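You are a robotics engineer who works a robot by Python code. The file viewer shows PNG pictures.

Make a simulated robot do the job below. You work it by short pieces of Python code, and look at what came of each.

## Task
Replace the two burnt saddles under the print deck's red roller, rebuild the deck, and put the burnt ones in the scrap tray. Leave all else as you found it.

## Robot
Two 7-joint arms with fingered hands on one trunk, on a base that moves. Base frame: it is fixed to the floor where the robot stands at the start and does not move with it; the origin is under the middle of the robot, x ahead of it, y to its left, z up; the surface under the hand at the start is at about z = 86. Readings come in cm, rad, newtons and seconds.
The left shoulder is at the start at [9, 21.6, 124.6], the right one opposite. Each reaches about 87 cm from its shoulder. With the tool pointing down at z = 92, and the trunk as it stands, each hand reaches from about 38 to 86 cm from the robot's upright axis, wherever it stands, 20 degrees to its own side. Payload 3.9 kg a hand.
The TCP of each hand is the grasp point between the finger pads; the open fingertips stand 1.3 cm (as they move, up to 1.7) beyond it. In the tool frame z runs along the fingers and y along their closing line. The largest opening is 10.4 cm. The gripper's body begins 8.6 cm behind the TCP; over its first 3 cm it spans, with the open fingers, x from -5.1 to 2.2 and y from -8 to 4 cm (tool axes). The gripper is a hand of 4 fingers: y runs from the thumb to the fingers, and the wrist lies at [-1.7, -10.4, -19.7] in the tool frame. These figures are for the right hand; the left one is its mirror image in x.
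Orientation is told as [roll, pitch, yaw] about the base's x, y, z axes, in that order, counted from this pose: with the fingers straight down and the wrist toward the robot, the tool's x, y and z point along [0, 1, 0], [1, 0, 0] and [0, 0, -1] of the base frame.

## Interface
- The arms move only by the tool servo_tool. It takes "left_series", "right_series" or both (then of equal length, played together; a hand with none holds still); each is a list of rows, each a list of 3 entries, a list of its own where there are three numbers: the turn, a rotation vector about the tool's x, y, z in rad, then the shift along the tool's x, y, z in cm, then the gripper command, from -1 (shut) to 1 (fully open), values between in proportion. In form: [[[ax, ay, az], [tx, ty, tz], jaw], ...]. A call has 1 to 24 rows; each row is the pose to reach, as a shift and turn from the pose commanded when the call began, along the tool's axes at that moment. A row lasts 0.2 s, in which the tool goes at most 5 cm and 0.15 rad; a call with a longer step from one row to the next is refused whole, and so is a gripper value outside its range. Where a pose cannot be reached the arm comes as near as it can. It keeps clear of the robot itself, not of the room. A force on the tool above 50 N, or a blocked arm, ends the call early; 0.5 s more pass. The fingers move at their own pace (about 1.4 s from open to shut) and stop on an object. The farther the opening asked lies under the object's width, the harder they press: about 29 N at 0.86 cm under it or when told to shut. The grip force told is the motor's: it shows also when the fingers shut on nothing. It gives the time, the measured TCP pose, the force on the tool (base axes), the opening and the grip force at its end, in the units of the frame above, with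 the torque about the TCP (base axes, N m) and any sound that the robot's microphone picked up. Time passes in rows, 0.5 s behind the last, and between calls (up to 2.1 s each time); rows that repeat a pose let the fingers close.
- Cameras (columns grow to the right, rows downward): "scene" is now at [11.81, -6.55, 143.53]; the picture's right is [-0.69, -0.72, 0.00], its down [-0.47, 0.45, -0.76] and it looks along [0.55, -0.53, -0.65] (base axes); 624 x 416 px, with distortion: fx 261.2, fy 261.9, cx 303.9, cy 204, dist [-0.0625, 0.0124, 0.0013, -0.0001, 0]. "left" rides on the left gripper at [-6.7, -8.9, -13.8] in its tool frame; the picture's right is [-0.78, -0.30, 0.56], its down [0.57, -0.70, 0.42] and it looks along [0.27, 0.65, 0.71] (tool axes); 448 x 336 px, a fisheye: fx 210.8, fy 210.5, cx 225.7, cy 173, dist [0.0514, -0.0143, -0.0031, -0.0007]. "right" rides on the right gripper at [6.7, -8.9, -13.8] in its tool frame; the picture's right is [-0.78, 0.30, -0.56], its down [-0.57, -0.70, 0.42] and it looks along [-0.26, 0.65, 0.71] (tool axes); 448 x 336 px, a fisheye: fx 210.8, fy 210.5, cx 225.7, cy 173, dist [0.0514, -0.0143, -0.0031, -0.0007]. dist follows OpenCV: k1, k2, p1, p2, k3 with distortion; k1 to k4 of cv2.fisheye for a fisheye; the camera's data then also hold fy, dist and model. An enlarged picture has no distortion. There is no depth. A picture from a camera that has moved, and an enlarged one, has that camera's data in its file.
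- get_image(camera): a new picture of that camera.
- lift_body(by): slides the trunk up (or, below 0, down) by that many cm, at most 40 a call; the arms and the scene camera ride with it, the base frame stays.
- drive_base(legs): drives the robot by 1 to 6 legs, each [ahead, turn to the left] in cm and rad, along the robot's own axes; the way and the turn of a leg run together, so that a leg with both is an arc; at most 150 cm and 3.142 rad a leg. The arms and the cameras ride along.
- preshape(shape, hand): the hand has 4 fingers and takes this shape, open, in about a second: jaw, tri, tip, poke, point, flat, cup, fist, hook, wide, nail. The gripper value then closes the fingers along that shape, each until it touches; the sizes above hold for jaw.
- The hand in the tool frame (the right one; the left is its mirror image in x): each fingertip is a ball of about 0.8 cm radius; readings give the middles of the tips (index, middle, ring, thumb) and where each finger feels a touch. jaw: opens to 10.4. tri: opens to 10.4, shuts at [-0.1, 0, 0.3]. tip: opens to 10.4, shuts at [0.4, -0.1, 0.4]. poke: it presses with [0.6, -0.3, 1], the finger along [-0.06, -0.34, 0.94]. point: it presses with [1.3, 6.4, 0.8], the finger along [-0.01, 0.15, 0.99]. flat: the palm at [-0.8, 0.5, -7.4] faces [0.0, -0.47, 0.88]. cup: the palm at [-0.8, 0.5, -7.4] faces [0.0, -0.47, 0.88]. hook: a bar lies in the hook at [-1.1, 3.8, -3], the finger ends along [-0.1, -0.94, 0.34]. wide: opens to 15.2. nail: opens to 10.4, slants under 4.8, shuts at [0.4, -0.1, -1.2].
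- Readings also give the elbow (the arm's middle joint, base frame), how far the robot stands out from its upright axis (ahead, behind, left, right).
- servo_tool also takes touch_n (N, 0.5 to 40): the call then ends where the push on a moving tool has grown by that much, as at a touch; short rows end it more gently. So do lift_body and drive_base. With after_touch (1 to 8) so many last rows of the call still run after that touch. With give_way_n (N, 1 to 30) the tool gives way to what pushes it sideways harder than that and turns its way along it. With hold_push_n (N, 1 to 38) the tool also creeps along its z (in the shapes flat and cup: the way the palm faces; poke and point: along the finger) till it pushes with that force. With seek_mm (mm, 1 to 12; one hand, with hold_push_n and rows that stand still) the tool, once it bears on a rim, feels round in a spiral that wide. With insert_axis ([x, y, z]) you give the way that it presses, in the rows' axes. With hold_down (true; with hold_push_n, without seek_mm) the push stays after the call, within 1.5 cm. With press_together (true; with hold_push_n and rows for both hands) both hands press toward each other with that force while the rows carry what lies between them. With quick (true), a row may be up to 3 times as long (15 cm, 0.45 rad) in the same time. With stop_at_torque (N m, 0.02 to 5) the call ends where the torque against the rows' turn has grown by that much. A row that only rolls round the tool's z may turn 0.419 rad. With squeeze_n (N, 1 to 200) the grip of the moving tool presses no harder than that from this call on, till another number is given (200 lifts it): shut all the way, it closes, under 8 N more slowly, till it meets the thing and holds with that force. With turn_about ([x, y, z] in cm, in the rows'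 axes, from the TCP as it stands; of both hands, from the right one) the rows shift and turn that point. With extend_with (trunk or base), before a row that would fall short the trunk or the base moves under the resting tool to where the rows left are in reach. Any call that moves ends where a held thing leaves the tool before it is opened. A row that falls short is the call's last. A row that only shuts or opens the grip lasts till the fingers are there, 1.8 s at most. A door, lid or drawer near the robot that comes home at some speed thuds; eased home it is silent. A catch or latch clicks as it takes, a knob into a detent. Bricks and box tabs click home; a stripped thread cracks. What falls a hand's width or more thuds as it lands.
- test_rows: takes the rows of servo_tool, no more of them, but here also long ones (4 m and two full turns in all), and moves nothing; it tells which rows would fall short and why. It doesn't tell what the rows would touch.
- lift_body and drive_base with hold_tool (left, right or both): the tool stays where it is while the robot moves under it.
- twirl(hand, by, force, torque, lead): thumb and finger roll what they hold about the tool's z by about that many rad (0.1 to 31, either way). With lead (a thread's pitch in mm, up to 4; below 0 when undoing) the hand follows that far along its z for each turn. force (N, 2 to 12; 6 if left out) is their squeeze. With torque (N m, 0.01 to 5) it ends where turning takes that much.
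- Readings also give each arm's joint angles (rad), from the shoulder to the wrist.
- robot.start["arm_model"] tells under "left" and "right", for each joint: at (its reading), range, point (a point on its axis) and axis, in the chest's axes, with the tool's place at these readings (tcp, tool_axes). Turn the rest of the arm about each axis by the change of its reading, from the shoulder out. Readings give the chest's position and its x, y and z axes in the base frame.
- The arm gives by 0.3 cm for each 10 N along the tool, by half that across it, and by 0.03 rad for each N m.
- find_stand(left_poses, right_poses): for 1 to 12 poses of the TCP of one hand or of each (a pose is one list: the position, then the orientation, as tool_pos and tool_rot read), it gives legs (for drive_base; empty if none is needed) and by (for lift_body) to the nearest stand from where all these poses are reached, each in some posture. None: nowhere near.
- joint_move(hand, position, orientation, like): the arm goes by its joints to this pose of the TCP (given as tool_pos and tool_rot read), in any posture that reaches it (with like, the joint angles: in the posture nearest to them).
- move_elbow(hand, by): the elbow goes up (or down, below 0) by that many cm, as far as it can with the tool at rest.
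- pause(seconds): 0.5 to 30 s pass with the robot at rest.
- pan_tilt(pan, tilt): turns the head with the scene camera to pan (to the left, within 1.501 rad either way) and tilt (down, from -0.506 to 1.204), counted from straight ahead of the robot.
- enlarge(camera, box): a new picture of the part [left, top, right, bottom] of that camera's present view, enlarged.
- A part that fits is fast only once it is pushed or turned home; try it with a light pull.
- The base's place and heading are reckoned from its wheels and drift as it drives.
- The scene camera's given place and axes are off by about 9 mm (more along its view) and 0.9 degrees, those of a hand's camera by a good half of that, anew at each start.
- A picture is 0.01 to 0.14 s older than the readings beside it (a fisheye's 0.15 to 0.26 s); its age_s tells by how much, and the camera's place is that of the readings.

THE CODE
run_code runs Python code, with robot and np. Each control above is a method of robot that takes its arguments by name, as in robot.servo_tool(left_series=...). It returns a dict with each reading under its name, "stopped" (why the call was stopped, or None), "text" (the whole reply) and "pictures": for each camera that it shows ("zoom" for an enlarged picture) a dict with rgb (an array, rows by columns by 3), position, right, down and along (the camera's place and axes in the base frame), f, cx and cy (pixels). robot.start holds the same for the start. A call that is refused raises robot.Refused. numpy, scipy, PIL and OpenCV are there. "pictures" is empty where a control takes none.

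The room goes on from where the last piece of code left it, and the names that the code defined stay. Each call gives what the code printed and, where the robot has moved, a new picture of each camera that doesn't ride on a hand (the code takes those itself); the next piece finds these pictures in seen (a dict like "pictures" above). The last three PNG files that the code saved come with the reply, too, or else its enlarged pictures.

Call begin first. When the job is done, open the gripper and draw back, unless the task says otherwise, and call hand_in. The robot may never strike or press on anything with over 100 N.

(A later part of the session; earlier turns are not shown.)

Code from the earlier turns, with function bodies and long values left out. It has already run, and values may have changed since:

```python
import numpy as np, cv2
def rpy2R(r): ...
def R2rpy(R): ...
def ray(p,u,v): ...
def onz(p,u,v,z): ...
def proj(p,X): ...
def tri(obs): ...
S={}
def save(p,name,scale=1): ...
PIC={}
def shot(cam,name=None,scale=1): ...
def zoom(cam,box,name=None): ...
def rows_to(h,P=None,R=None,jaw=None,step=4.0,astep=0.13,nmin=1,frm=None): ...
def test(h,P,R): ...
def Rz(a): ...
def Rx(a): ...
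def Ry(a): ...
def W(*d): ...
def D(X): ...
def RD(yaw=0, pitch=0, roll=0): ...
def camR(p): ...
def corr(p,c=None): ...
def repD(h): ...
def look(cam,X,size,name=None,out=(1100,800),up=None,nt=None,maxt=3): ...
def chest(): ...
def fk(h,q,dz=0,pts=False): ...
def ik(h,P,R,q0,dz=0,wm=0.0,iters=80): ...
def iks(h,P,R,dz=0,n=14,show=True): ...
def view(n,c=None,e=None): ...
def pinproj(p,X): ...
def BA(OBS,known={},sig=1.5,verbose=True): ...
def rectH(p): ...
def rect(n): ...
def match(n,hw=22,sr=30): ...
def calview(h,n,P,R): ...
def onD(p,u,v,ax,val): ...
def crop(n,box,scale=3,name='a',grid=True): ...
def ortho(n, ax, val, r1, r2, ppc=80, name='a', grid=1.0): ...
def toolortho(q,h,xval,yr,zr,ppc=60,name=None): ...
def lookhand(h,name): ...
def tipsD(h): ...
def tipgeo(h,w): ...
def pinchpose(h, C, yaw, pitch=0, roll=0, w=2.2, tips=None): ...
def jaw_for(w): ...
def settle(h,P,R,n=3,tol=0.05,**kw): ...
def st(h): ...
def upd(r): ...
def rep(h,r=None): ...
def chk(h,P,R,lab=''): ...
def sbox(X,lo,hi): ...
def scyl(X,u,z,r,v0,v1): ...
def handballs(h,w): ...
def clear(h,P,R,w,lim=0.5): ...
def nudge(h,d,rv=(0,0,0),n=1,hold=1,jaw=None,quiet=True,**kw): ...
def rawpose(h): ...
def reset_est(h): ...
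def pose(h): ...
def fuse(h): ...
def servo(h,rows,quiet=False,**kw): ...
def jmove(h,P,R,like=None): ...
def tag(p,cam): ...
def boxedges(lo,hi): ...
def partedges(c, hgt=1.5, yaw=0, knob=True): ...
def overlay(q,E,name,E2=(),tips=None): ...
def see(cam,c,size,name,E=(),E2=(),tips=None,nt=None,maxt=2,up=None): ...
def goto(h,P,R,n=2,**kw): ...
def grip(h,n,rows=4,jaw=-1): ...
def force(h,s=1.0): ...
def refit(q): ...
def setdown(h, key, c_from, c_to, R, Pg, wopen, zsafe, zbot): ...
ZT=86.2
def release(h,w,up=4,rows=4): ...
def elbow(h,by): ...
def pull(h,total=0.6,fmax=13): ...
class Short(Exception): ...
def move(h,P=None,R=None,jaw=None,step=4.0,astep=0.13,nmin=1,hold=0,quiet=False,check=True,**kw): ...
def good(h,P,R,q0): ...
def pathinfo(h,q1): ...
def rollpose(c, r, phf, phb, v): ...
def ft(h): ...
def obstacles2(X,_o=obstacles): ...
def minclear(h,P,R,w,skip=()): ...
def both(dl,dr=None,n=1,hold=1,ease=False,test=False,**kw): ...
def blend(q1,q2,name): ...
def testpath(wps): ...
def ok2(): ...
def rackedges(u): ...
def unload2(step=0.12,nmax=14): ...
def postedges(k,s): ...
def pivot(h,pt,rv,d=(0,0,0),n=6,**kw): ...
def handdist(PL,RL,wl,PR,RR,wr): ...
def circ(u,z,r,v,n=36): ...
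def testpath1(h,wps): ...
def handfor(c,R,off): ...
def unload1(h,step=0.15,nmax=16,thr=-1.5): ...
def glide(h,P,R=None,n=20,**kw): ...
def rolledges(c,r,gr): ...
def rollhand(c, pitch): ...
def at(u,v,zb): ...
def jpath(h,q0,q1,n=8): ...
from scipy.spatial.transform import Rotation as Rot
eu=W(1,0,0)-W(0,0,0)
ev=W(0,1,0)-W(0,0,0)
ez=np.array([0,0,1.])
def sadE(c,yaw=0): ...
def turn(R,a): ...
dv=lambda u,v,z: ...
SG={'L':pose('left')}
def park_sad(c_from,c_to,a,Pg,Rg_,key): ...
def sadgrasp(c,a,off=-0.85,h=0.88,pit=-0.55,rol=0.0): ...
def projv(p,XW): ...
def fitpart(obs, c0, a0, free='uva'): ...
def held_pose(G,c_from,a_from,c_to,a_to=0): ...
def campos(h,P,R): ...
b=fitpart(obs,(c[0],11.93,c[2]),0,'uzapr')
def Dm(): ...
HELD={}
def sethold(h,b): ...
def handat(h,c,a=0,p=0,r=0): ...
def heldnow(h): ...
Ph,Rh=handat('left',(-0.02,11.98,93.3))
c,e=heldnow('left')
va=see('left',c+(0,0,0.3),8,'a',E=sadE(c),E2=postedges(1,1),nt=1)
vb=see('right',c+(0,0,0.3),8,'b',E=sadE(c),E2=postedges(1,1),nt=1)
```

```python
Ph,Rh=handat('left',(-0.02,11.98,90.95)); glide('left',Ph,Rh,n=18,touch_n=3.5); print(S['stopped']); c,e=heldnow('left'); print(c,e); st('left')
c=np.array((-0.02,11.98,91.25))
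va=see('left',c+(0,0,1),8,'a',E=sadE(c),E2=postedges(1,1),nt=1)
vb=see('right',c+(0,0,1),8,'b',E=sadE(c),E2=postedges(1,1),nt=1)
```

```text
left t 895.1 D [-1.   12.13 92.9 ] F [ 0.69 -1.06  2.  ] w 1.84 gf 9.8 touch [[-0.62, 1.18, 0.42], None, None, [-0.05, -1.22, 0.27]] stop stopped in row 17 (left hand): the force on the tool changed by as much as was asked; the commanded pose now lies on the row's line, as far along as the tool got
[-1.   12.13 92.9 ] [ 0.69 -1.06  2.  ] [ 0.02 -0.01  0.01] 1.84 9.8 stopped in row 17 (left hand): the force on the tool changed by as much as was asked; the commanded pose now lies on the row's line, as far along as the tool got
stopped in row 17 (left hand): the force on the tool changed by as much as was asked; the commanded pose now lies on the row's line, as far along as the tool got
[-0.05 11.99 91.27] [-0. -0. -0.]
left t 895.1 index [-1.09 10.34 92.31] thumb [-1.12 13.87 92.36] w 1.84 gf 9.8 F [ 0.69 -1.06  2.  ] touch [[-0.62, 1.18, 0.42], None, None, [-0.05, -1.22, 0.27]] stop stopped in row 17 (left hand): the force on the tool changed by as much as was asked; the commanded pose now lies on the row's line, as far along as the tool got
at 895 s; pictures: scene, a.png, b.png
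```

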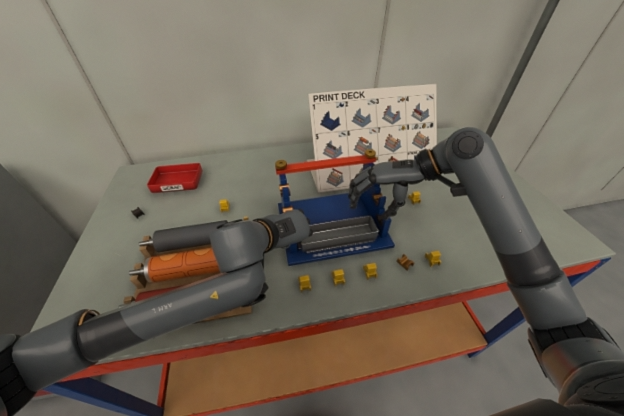

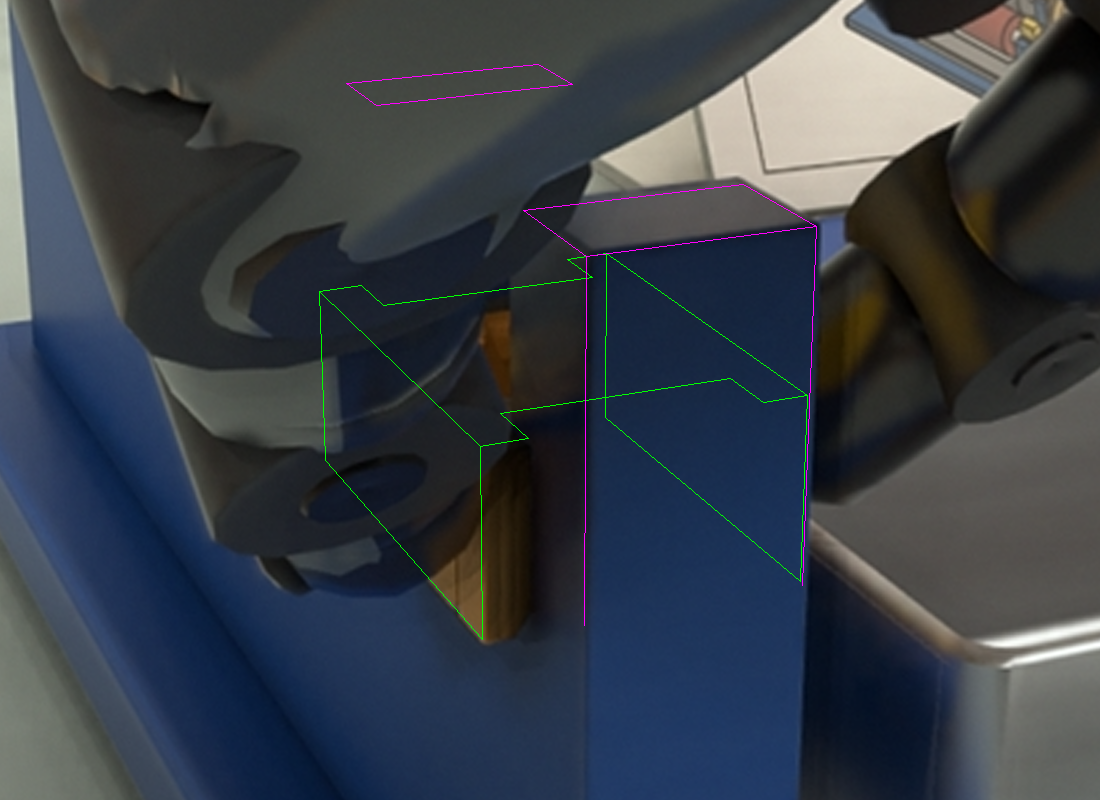

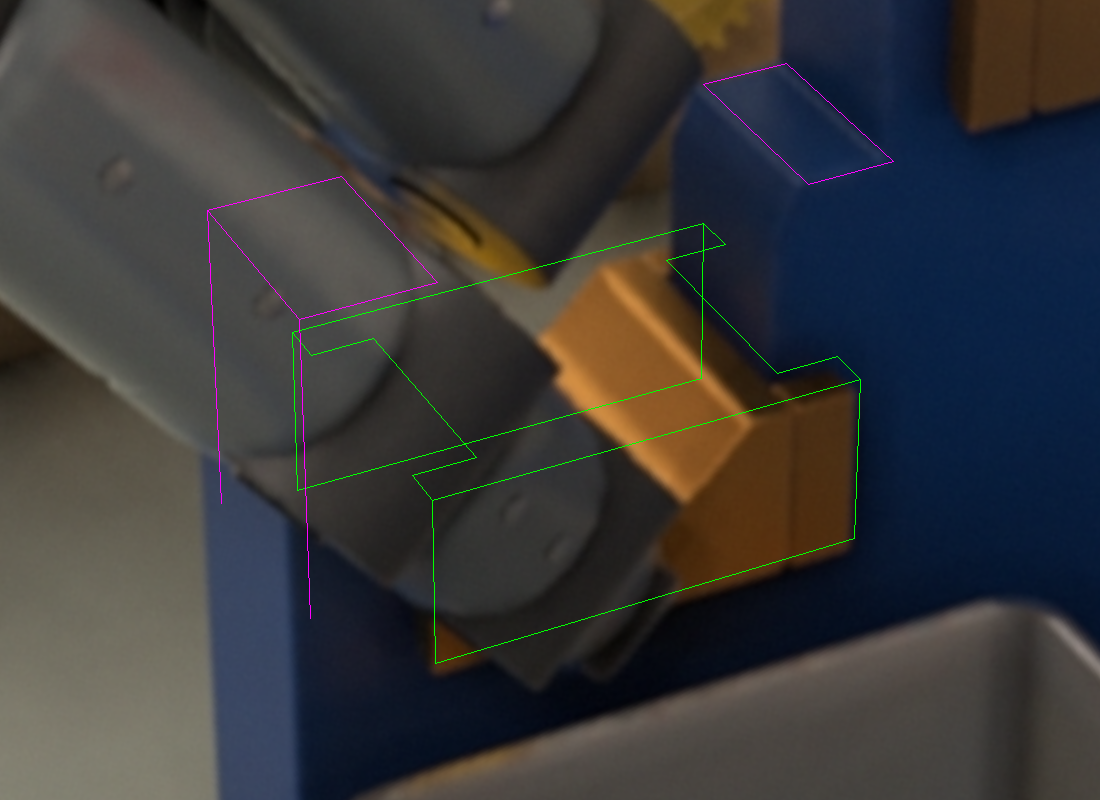

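```python
SG['inL']=pose('left')
release('left',3.0,up=5); robot.pause(seconds=0.5); reset_est('left')
nudge('left',(-3,0,5),n=3)
vb=see('right',c+(0,0,1),8,'b',E=sadE(c),E2=postedges(1,1),nt=1)
va=see('scene',(0,12,92),8,'a',E=sadE((-0.02,11.98,91.25)),E2=postedges(1,1))
move('right',W(-3,-14,104),RD(0.9,0,0.2)); move('right',W(0,-30,102),RD(0.9,0,0.2)); print(S['right_joint angles'])
```

```text
left t 896.8 index [-1.04  9.75 92.31] thumb [-1.29 14.43 92.23] w 2.88 gf 0.1 F [ 0.09  0.44 -0.5 ] touch None stop None
right t 901.0 D [ -2.99 -14.02 104.01] F [ 0.03 -0.1  -0.1 ] w 6.1 gf 0.0 touch None stop None
right t 902.6 D [ -0.13 -30.04 102.12] F [-0.34  0.12 -0.2 ] w 6.1 gf 0.0 touch None stop None
[0.38, 0.977, 0.333, 1.393, 1.581, -1.721, -0.822]
at 903 s; pictures: scene, b.png, a.png
```

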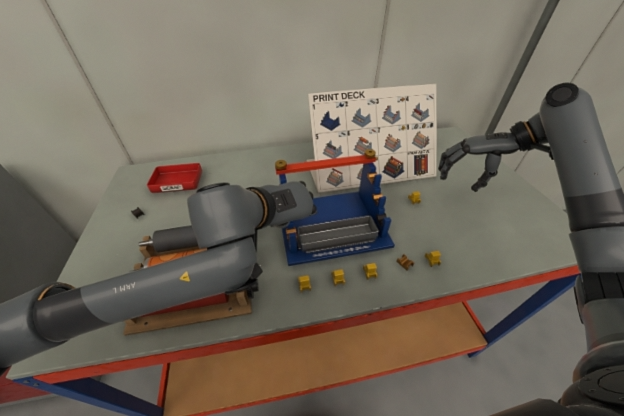

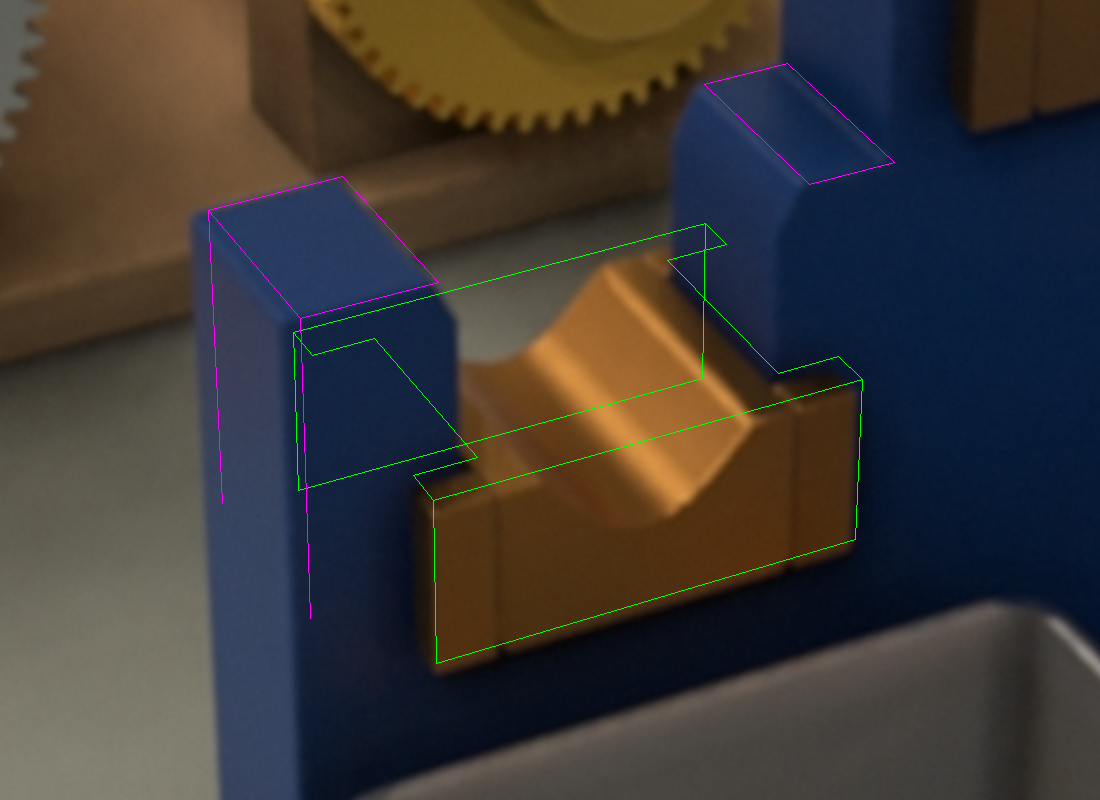

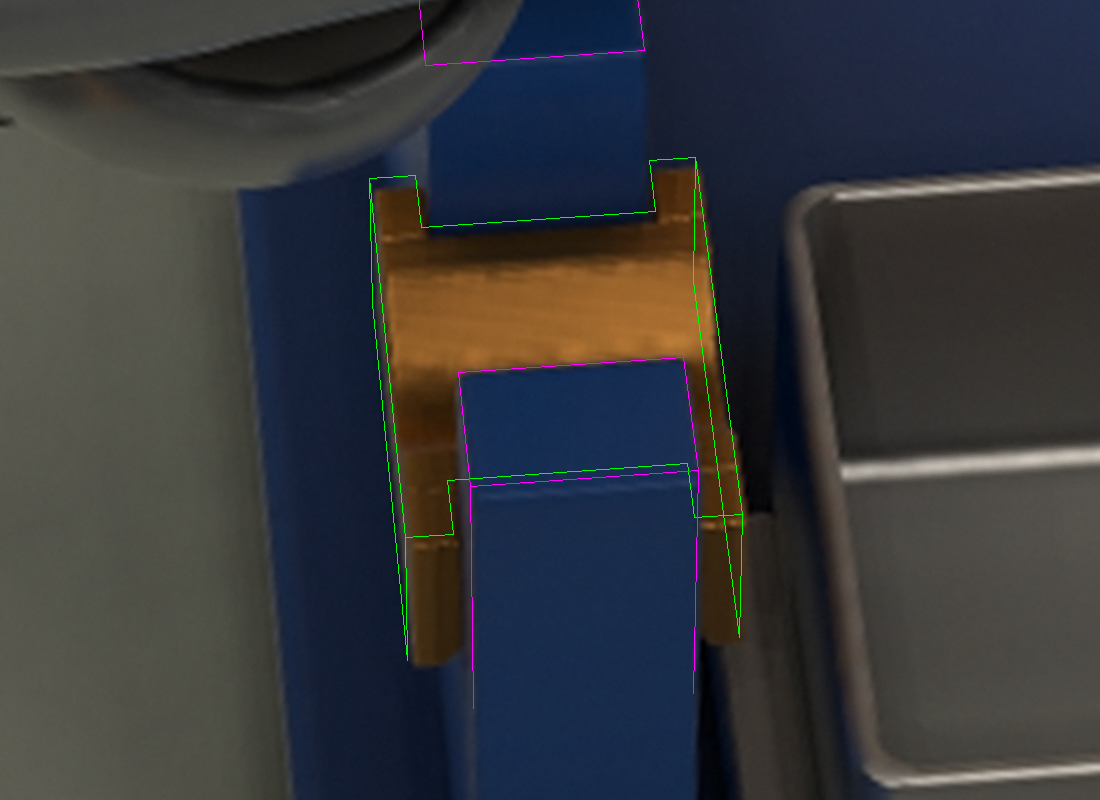

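```python
Pg,Rg=pinchpose('left',(-0.62,-11.98,92.05),-np.pi/2,-0.57,0.04,w=2.4)[:2]
try:
    move('left',Pg+dv(-2,0,9),Rg,jaw=jaw_for(3.1)); print(S['left_joint angles'])
    move('left',Pg+dv(0,0,4),Rg); goto('left',Pg+dv(0,0,3),Rg); st('left')
except Exception as e: print('ERR',e)
E=sadE((-0.02,-11.98,91.25))
vb=see('left',(0,-12,93),9,'a',E=E,E2=postedges(1,-1),tips='left',nt=1)
vb=see('right',(0,-12,93),9,'b',E=E,E2=postedges(1,-1),tips='left',nt=1)
```

```text
left t 904.5 D [ -2.56 -11.92 101.45] F [0.19 0.05 0.5 ] w 2.88 gf 0.1 touch None stop None
[1.271, 0.056, -1.223, 1.492, 0.529, -1.028, 0.185]
left t 905.4 D [ -0.42 -11.88  96.56] F [-0.37  0.21  0.8 ] w 2.88 gf 0.0 touch None stop None
left t 907.0 index [ -0.63 -14.25  94.9 ] thumb [-0.67 -9.56 95.03] w 2.88 gf 0.0 F [ 0.96  1.08 -0.6 ] touch None stop None
at 907 s; pictures: scene, a.png, b.png
```

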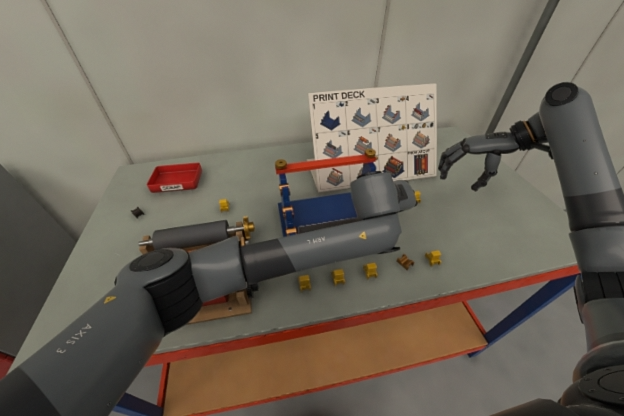

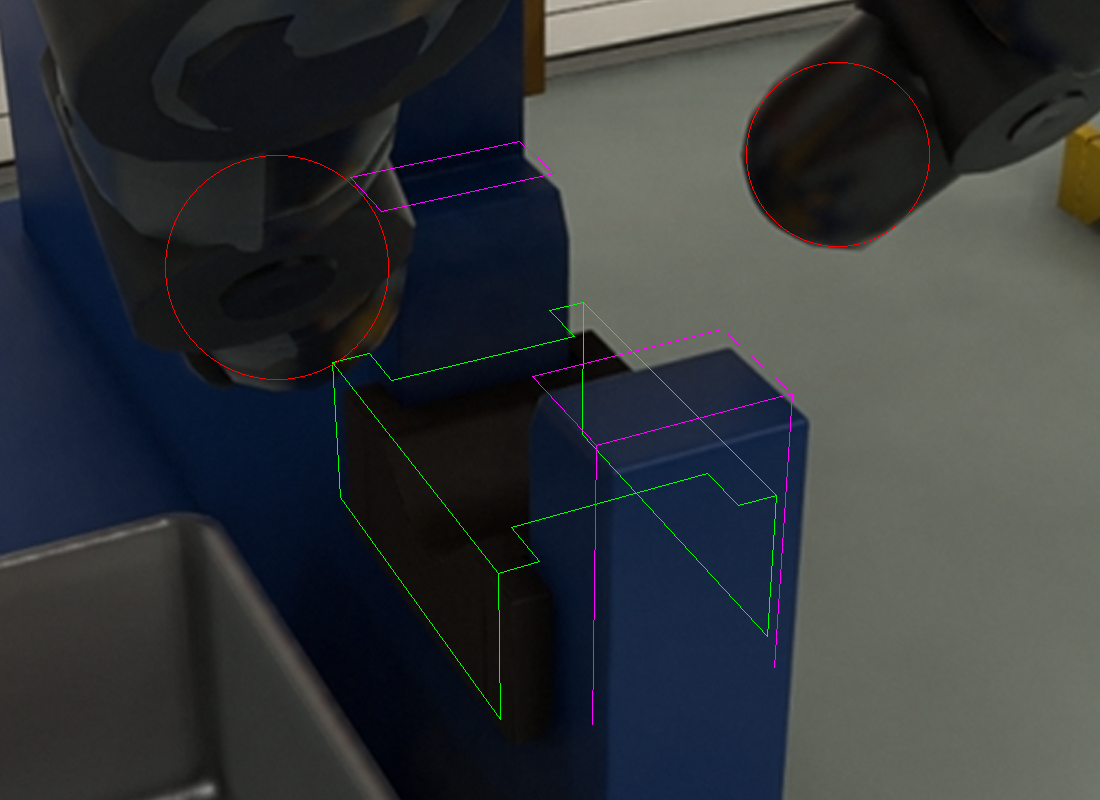

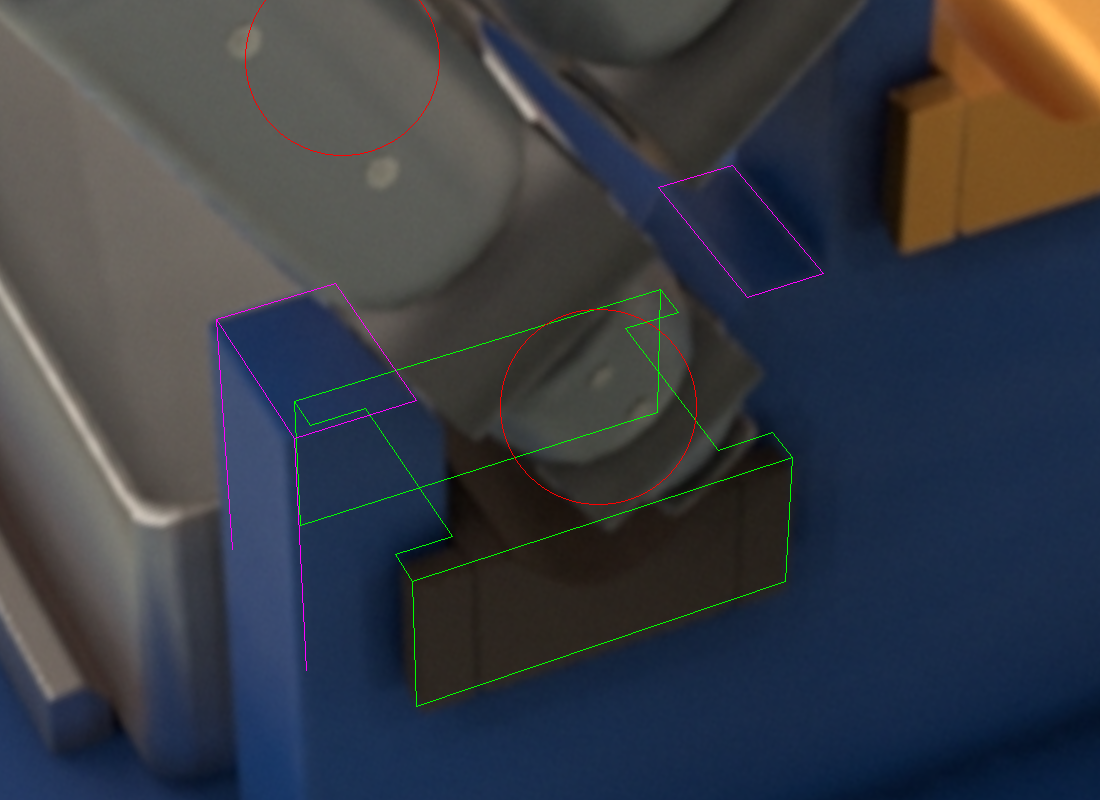

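```python
Pg2=Pg+dv(-0.15,-0.07,0.0)
glide('left',Pg2,Rg,n=12,touch_n=2.0); st('left'); print(S['stopped'])
va=see('left',(0,-12,92),8,'a',E=E,E2=postedges(1,-1),tips='left',nt=1)
vb=see('right',(0,-12,92),8,'b',E=E,E2=postedges(1,-1),tips='left',nt=1)
```

```text
[ -0.59 -11.99  92.53] [ 1.43  0.07 -0.4 ] [-0.01 -0.01  0.  ] 2.88 0.0 
left t 909.8 index [ -0.8  -14.33  91.87] thumb [-0.85 -9.65 92.  ] w 2.88 gf 0.0 F [ 1.43  0.07 -0.4 ] touch None stop None
None
at 910 s; pictures: scene, a.png, b.png
```

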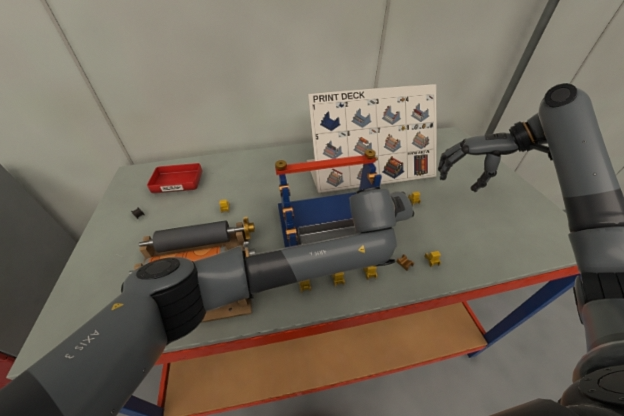

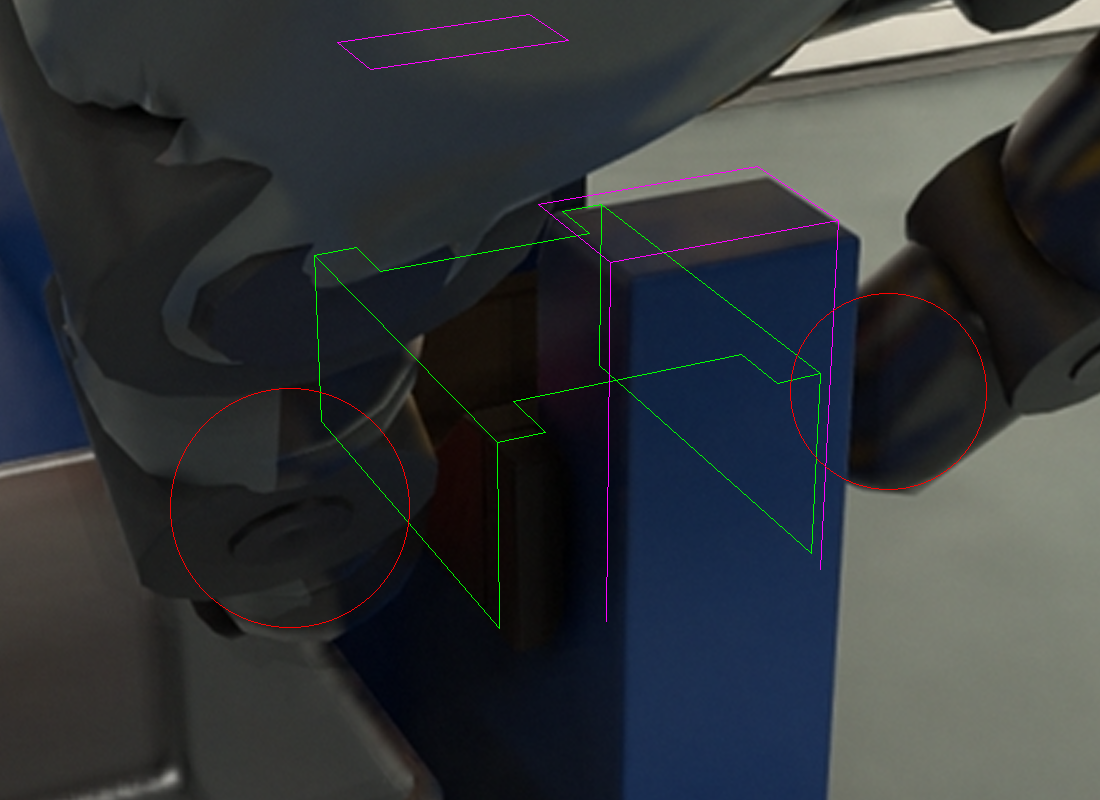

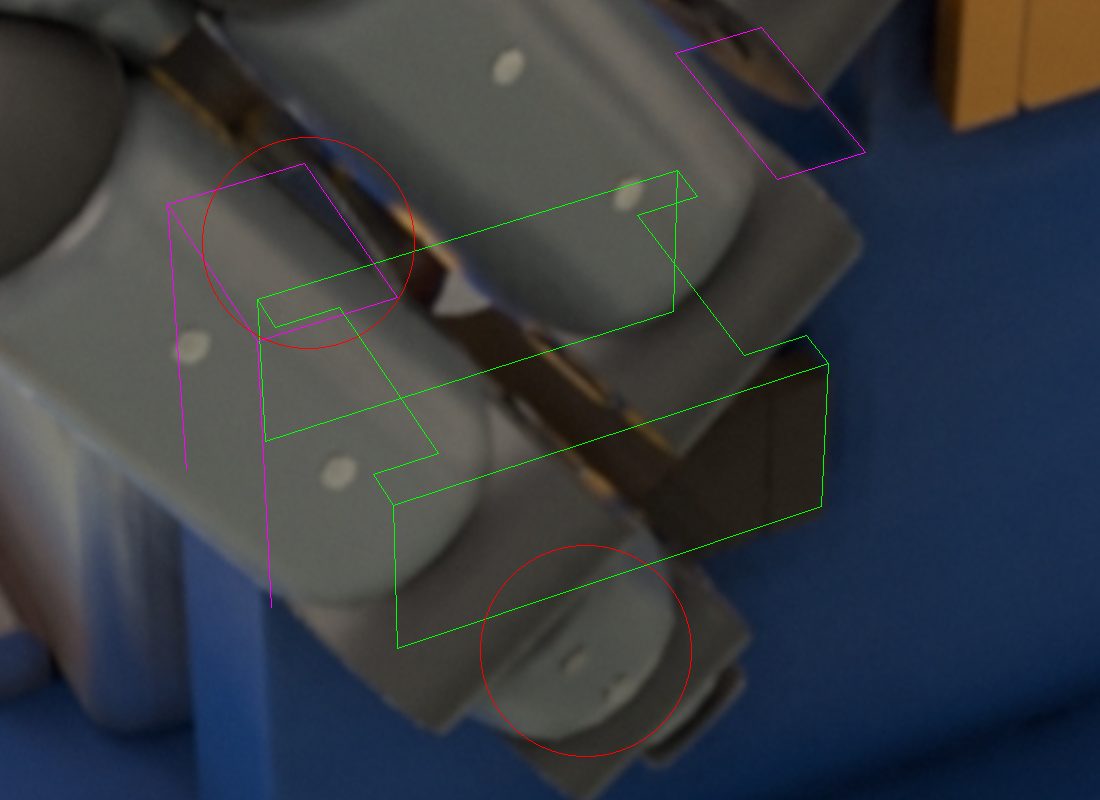

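```python
nudge('left',(-0.05,0,0),n=1,hold=0)
grip('left',10,rows=6)
SG['R']=pose('left')
nudge('left',(0,0,3.4),n=16,hold=1,touch_n=6); st('left')
if not S['stopped']:
    nudge('left',(-0.5,0,1.2),n=4,hold=1); st('left')
d=D(pose('left')[0])-D(SG['R'][0]); print(d)
Eh=sadE(np.array((-0.02,-11.98,91.25))+d)
vb=see('left',np.array((0,-12,92))+d,8,'b',E=Eh,E2=postedges(1,-1),tips='left',nt=1)
```

```text
left t 912.3 index [ -0.86 -13.74  91.91] thumb [ -0.65 -10.12  92.16] w 1.85 gf 10.4 F [0.25 1.41 1.  ] touch [[-0.74, 1.1, 0.38], None, None, [-0.14, -1.26, 0.33]] stop None
left t 915.9 index [ -0.83 -13.77  95.3 ] thumb [ -0.62 -10.16  95.56] w 1.65 gf 9.8 F [ 0.43  0.32 -0.1 ] touch [[-0.73, 1.06, 0.42], None, None, [-0.12, -1.22, 0.25]] stop None
left t 917.0 index [ -1.32 -13.77  96.48] thumb [ -1.12 -10.16  96.74] w 1.64 gf 10.0 F [-0.23  0.87 -0.9 ] touch [[-0.67, 1.11, 0.41], None, None, [-0.11, -1.16, 0.31]] stop None
[-0.46 -0.03  4.58]
at 917 s; pictures: scene, b.png
```

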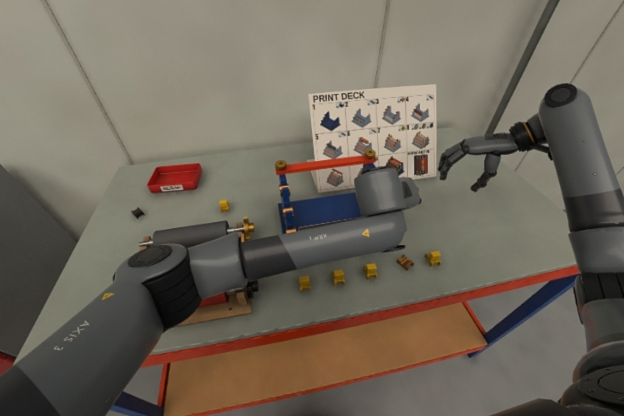

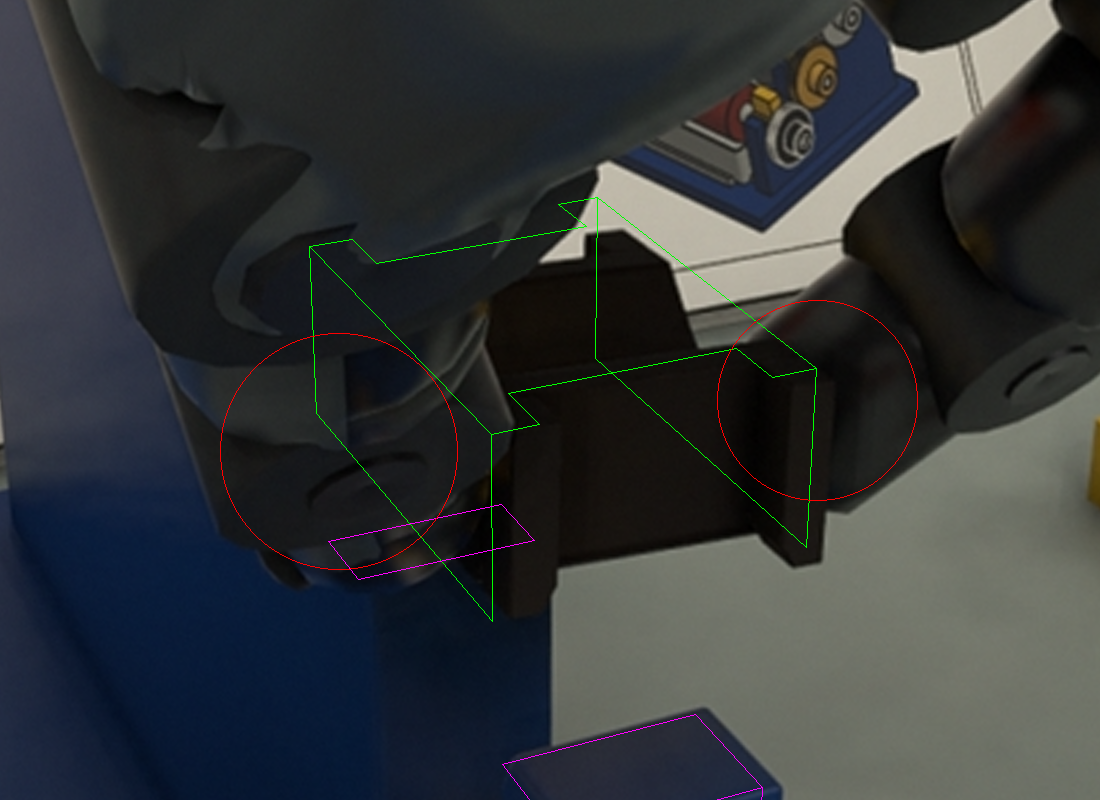

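```python
nudge('left',(-2.5,0,7),n=4)
move('left',W(-3,12,105),turn(Rg,0.15),step=3)
move('left',W(-2,36,106),turn(Rg,0.4),step=3); print(S['left_joint angles'])
park_sad((-0.02,-11.98,91.25),(24,48,ZT),0.7,SG['R'][0],SG['R'][1],'burntR')
vb=see('left',(24,48,87),9,'a',E=sadE((24,48,ZT),0.7),tips='left',nt=1)
```

```text
left t 920.6 D [ -2.98  11.97 105.07] F [-0.65 -0.69 -0.5 ] w 1.81 gf 9.8 touch [[-0.76, 1.06, 0.42], None, None, [-0.15, -1.16, 0.26]] stop None
left t 923.0 D [ -2.09  35.9  105.94] F [-0.58 -0.57 -1.2 ] w 1.95 gf 10.1 touch [[-0.66, 1.11, 0.39], None, None, [-0.15, -1.15, 0.32]] stop None
[0.52, 1.445, -0.578, 2.44, 0.836, -0.881, 0.106]
left t 925.0 D [ 20.47  47.75 103.54] F [-0.44  0.09  0.  ] w 1.95 gf 10.0 touch [[-0.74, 1.07, 0.41], None, None, [-0.09, -1.16, 0.25]] stop None
[0.927, 0.984, -0.789, 1.48, 0.864, -0.855, -0.182]
left t 926.3 D [23.66 47.59 90.42] F [-0.1  -0.03 -0.2 ] w 1.95 gf 9.9 touch [[-0.7, 1.01, 0.37], None, None, [-0.13, -1.21, 0.31]] stop None
[23.61 47.6  88.4 ] [ 0.43  0.32 -1.  ] [ 0.02 -0.03 -0.02] 1.95 9.8 
left t 930.6 D [23.52 47.66 87.73] F [ 0.34 -0.12  0.6 ] w 1.9 gf 10.0 touch [[-0.76, 1.09, 0.51], None, None, [-0.2, -1.24, 0.37]] stop stopped in row 10 (left hand): the force on the tool changed by as much as was asked; the commanded pose now lies on the row's line, as far along as the tool got
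left t 930.6 index [24.46 46.26 87.1 ] thumb [22.28 49.   87.29] w 1.9 gf 10.0 F [ 0.34 -0.12  0.6 ] touch [[-0.76, 1.09, 0.51], None, None, [-0.2, -1.24, 0.37]] stop stopped in row 10 (left hand): the force on the tool changed by as much as was asked; the commanded pose now lies on the row's line, as far along as the tool got
at 931 s; pictures: scene, a.png
```

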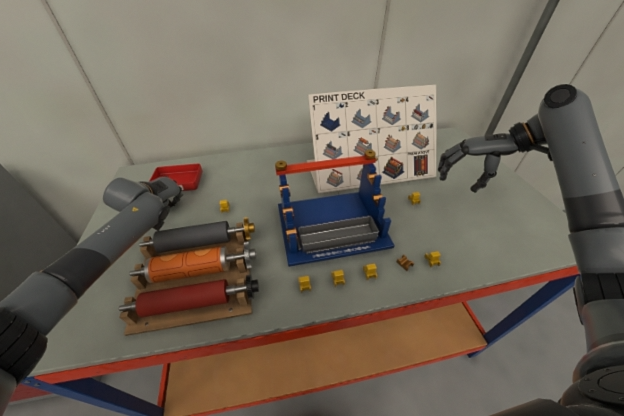

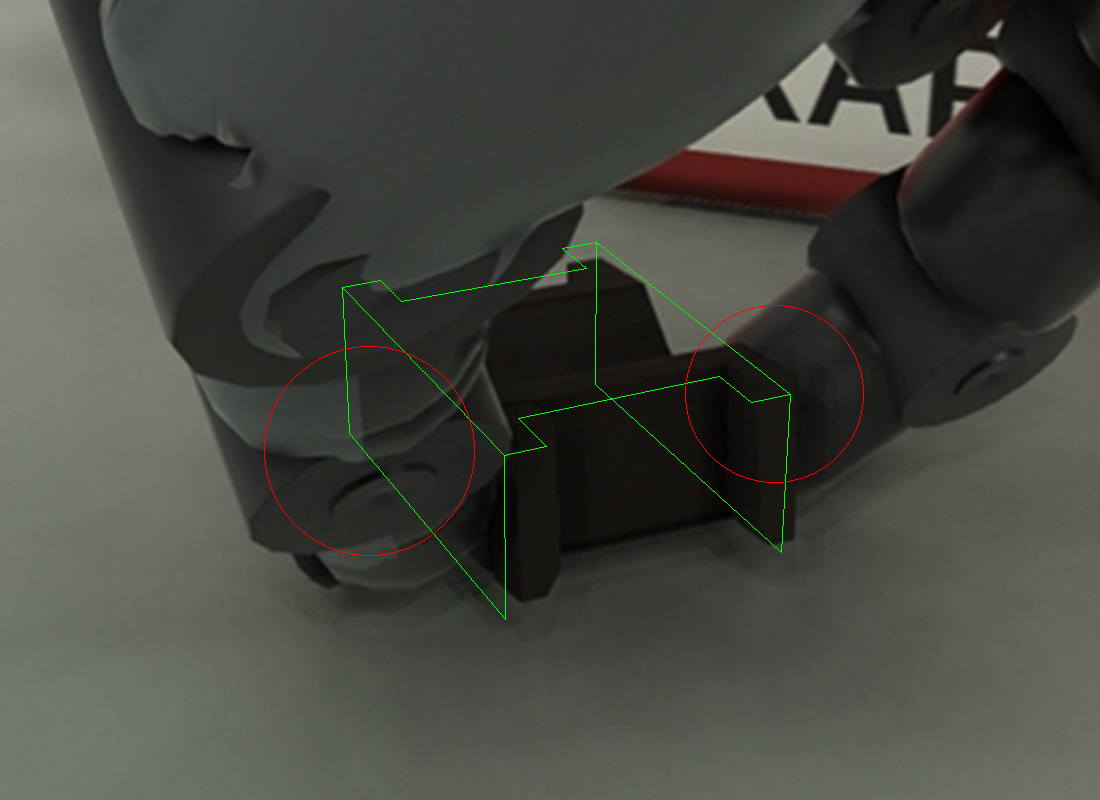

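```python
release('left',3.2,up=4); robot.pause(seconds=0.5); reset_est('left')
vb=see('left',(24,48,87),9,'b',E=sadE((24,48,ZT),0.7),nt=1); PIC['bR']=vb
nudge('left',(-3,0,12),n=5)
cR=(-10.45,-14.72,ZT); aR=0.435
Pn,Rn=sadgrasp(cR,aR,off=-0.8)
try:
    move('left',W(-2,36,106),turn(Rg,0.4)); move('left',W(-5,10,106),turn(Rg,0.4)); print(S['left_joint angles'])
    move('left',Pn+dv(0,0,12),Rn); print(S['left_joint angles'])
    move('left',Pn+dv(0,0,4),Rn); goto('left',Pn+dv(0,0,2.6),Rn);  print(S['left_joint angles']); st('left')
    va=see('left',(cR[0],cR[1],87.5),9,'a',E=sadE(cR,aR),tips='left',nt=1)
except Exception as e: print('ERR',e)
```

```text
left t 932.3 index [25.19 45.54 87.17] thumb [21.78 49.39 87.26] w 3.24 gf 0.1 F [0.12 0.34 1.1 ] touch [[-1.26, 2.63, 1.27], None, None, None] stop None
left t 937.7 D [ -2.04  35.97 105.89] F [-0.58 -0.57 -0.4 ] w 3.05 gf 0.0 touch None stop None
left t 940.2 D [ -5.05   9.92 105.98] F [-0.77 -0.2  -0.1 ] w 3.03 gf 0.1 touch None stop None
[1.028, 0.55, -1.096, 2.19, 0.384, -1.482, 0.435]
left t 942.1 D [-10.87 -14.94  99.67] F [ 0.16  0.56 -0.6 ] w 3.03 gf 0.1 touch None stop None
[1.449, -0.154, -1.443, 1.438, 0.419, -1.374, 0.881]
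left t 943.9 D [-11.16 -14.9   91.55] F [-0.19 -0.05  0.4 ] w 3.03 gf 0.1 touch None stop None
[1.518, -0.204, -1.742, 1.332, 0.459, -1.196, 1.157]
left t 945.4 index [-10.29 -17.21  89.66] thumb [-12.26 -12.92  89.64] w 3.03 gf 0.0 F [-0.05  0.19  0.1 ] touch None stop None
at 945 s; pictures: scene, b.png, a.png
```

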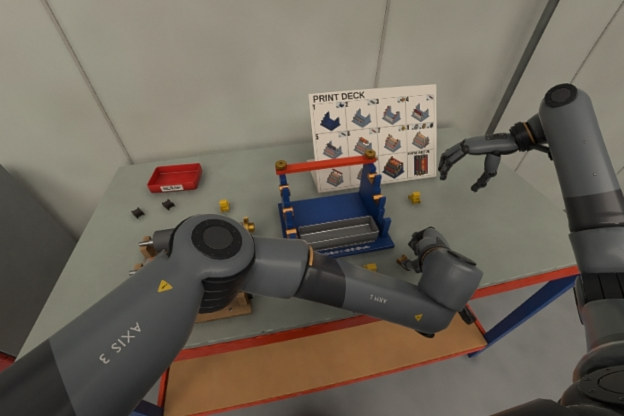

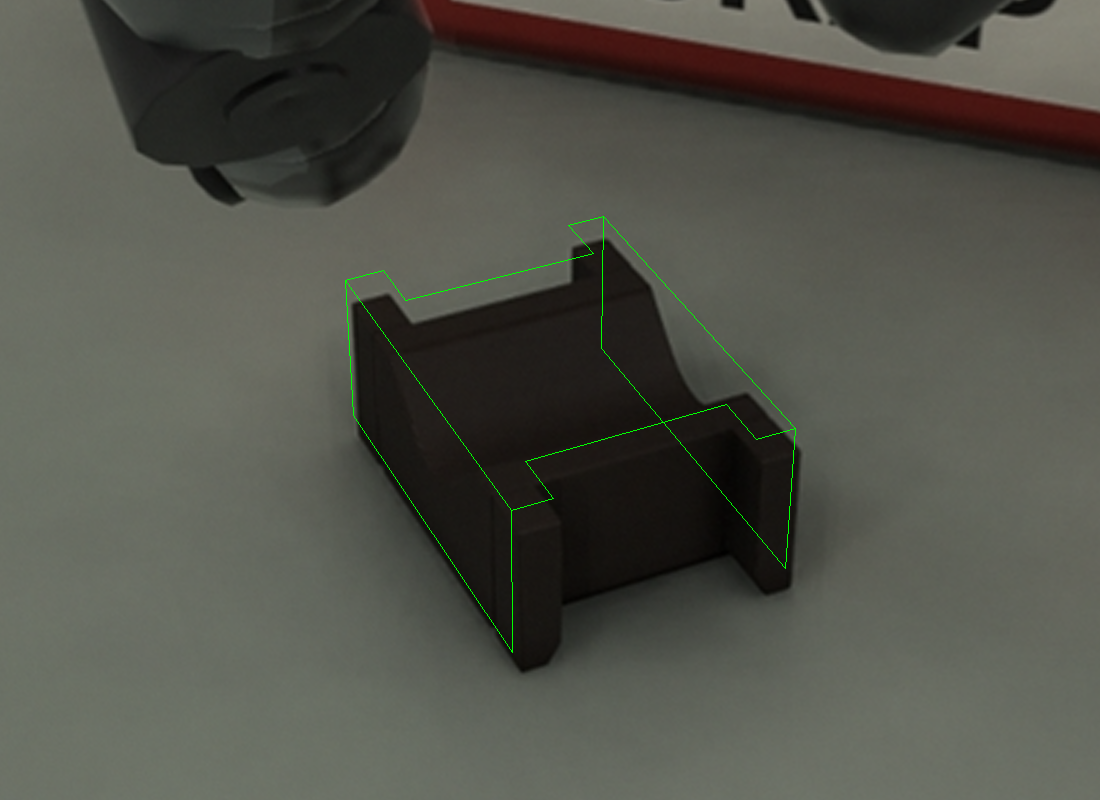

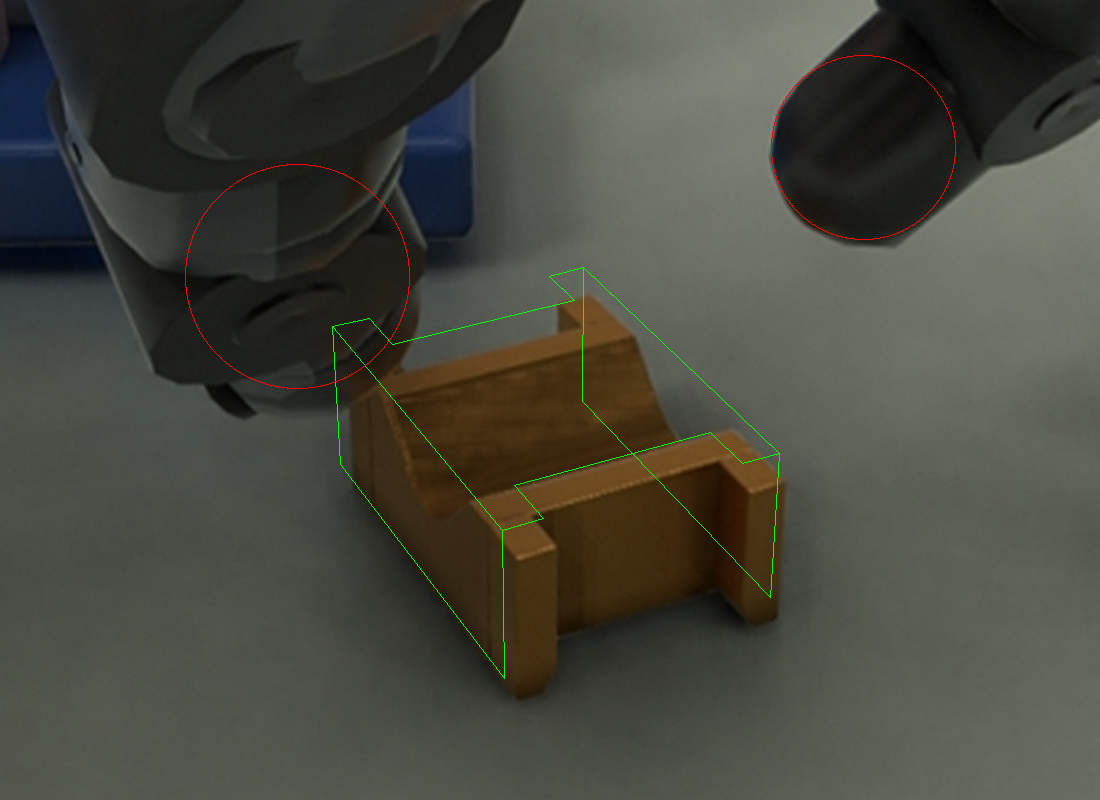

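```python
cR=(-10.45-0.2*np.cos(aR),-14.72-0.2*np.sin(aR),ZT)
Pn,Rn=sadgrasp(cR,aR,off=-0.8)
goto('left',Pn+dv(0,0,1.6),Rn)
glide('left',Pn+dv(0,0,0.2),Rn,n=7,touch_n=2); print(S['stopped'])
nudge('left',(0,0,0.0),n=1,hold=4,jaw=jaw_for(2.4)); st('left')
nudge('left',(0,0,-0.5),n=8,hold=0,touch_n=1.5); st('left')
va=see('left',(cR[0],cR[1],87.2),8,'a',E=sadE(cR,aR),tips='left',nt=1)
grip('left',10,rows=6)
SG['nR']=pose('left')
nudge('left',(0,0,1.5),n=4); st('left')
d=D(pose('left')[0])-D(SG['nR'][0])
vb=see('left',np.array((cR[0],cR[1],87.2))+d,8,'b',E=sadE(np.array(cR)+d,aR),tips='left',nt=1)
```

```text
[-11.23 -14.98  87.76] [-1.28 -0.23 -0.7 ] [-0.01  0.04  0.03] 3.03 0.2 
None
left t 949.8 index [-10.44 -16.88  87.38] thumb [-12.18 -13.37  87.3 ] w 2.48 gf 1.2 F [-0.09  1.11  0.5 ] touch [[-0.7, 1.19, 0.3], None, None, [-0.2, -1.2, 0.32]] stop None
left t 951.0 D [-11.13 -15.01  87.73] F [ 0.15 -0.17  1.5 ] w 2.15 gf 0.6 touch [[-0.75, 1.22, 0.43], None, None, [-0.19, -1.19, 0.28]] stop stopped in row 3 (left hand): the force on the tool changed by as much as was asked; the commanded pose now lies on the row's line, as far along as the tool got
left t 951.0 index [-10.5  -16.8   87.17] thumb [-12.1  -13.41  87.28] w 2.15 gf 0.6 F [ 0.15 -0.17  1.5 ] touch [[-0.75, 1.22, 0.43], None, None, [-0.19, -1.19, 0.28]] stop stopped in row 3 (left hand): the force on the tool changed by as much as was asked; the commanded pose now lies on the row's line, as far along as the tool got
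left t 952.6 index [-10.57 -16.66  87.19] thumb [-11.92 -13.43  87.34] w 1.9 gf 9.6 F [-0.03  0.1   0.4 ] touch [[-0.69, 1.19, 0.44], None, None, [-0.14, -1.1, 0.34]] stop None
left t 954.0 index [-10.62 -16.64  88.69] thumb [-11.97 -13.54  88.8 ] w 1.99 gf 10.1 F [0.08 1.26 0.1 ] touch [[-0.67, 1.19, 0.37], None, None, [-0.26, -1.03, 0.26]] stop None
at 954 s; pictures: scene, a.png, b.png
```

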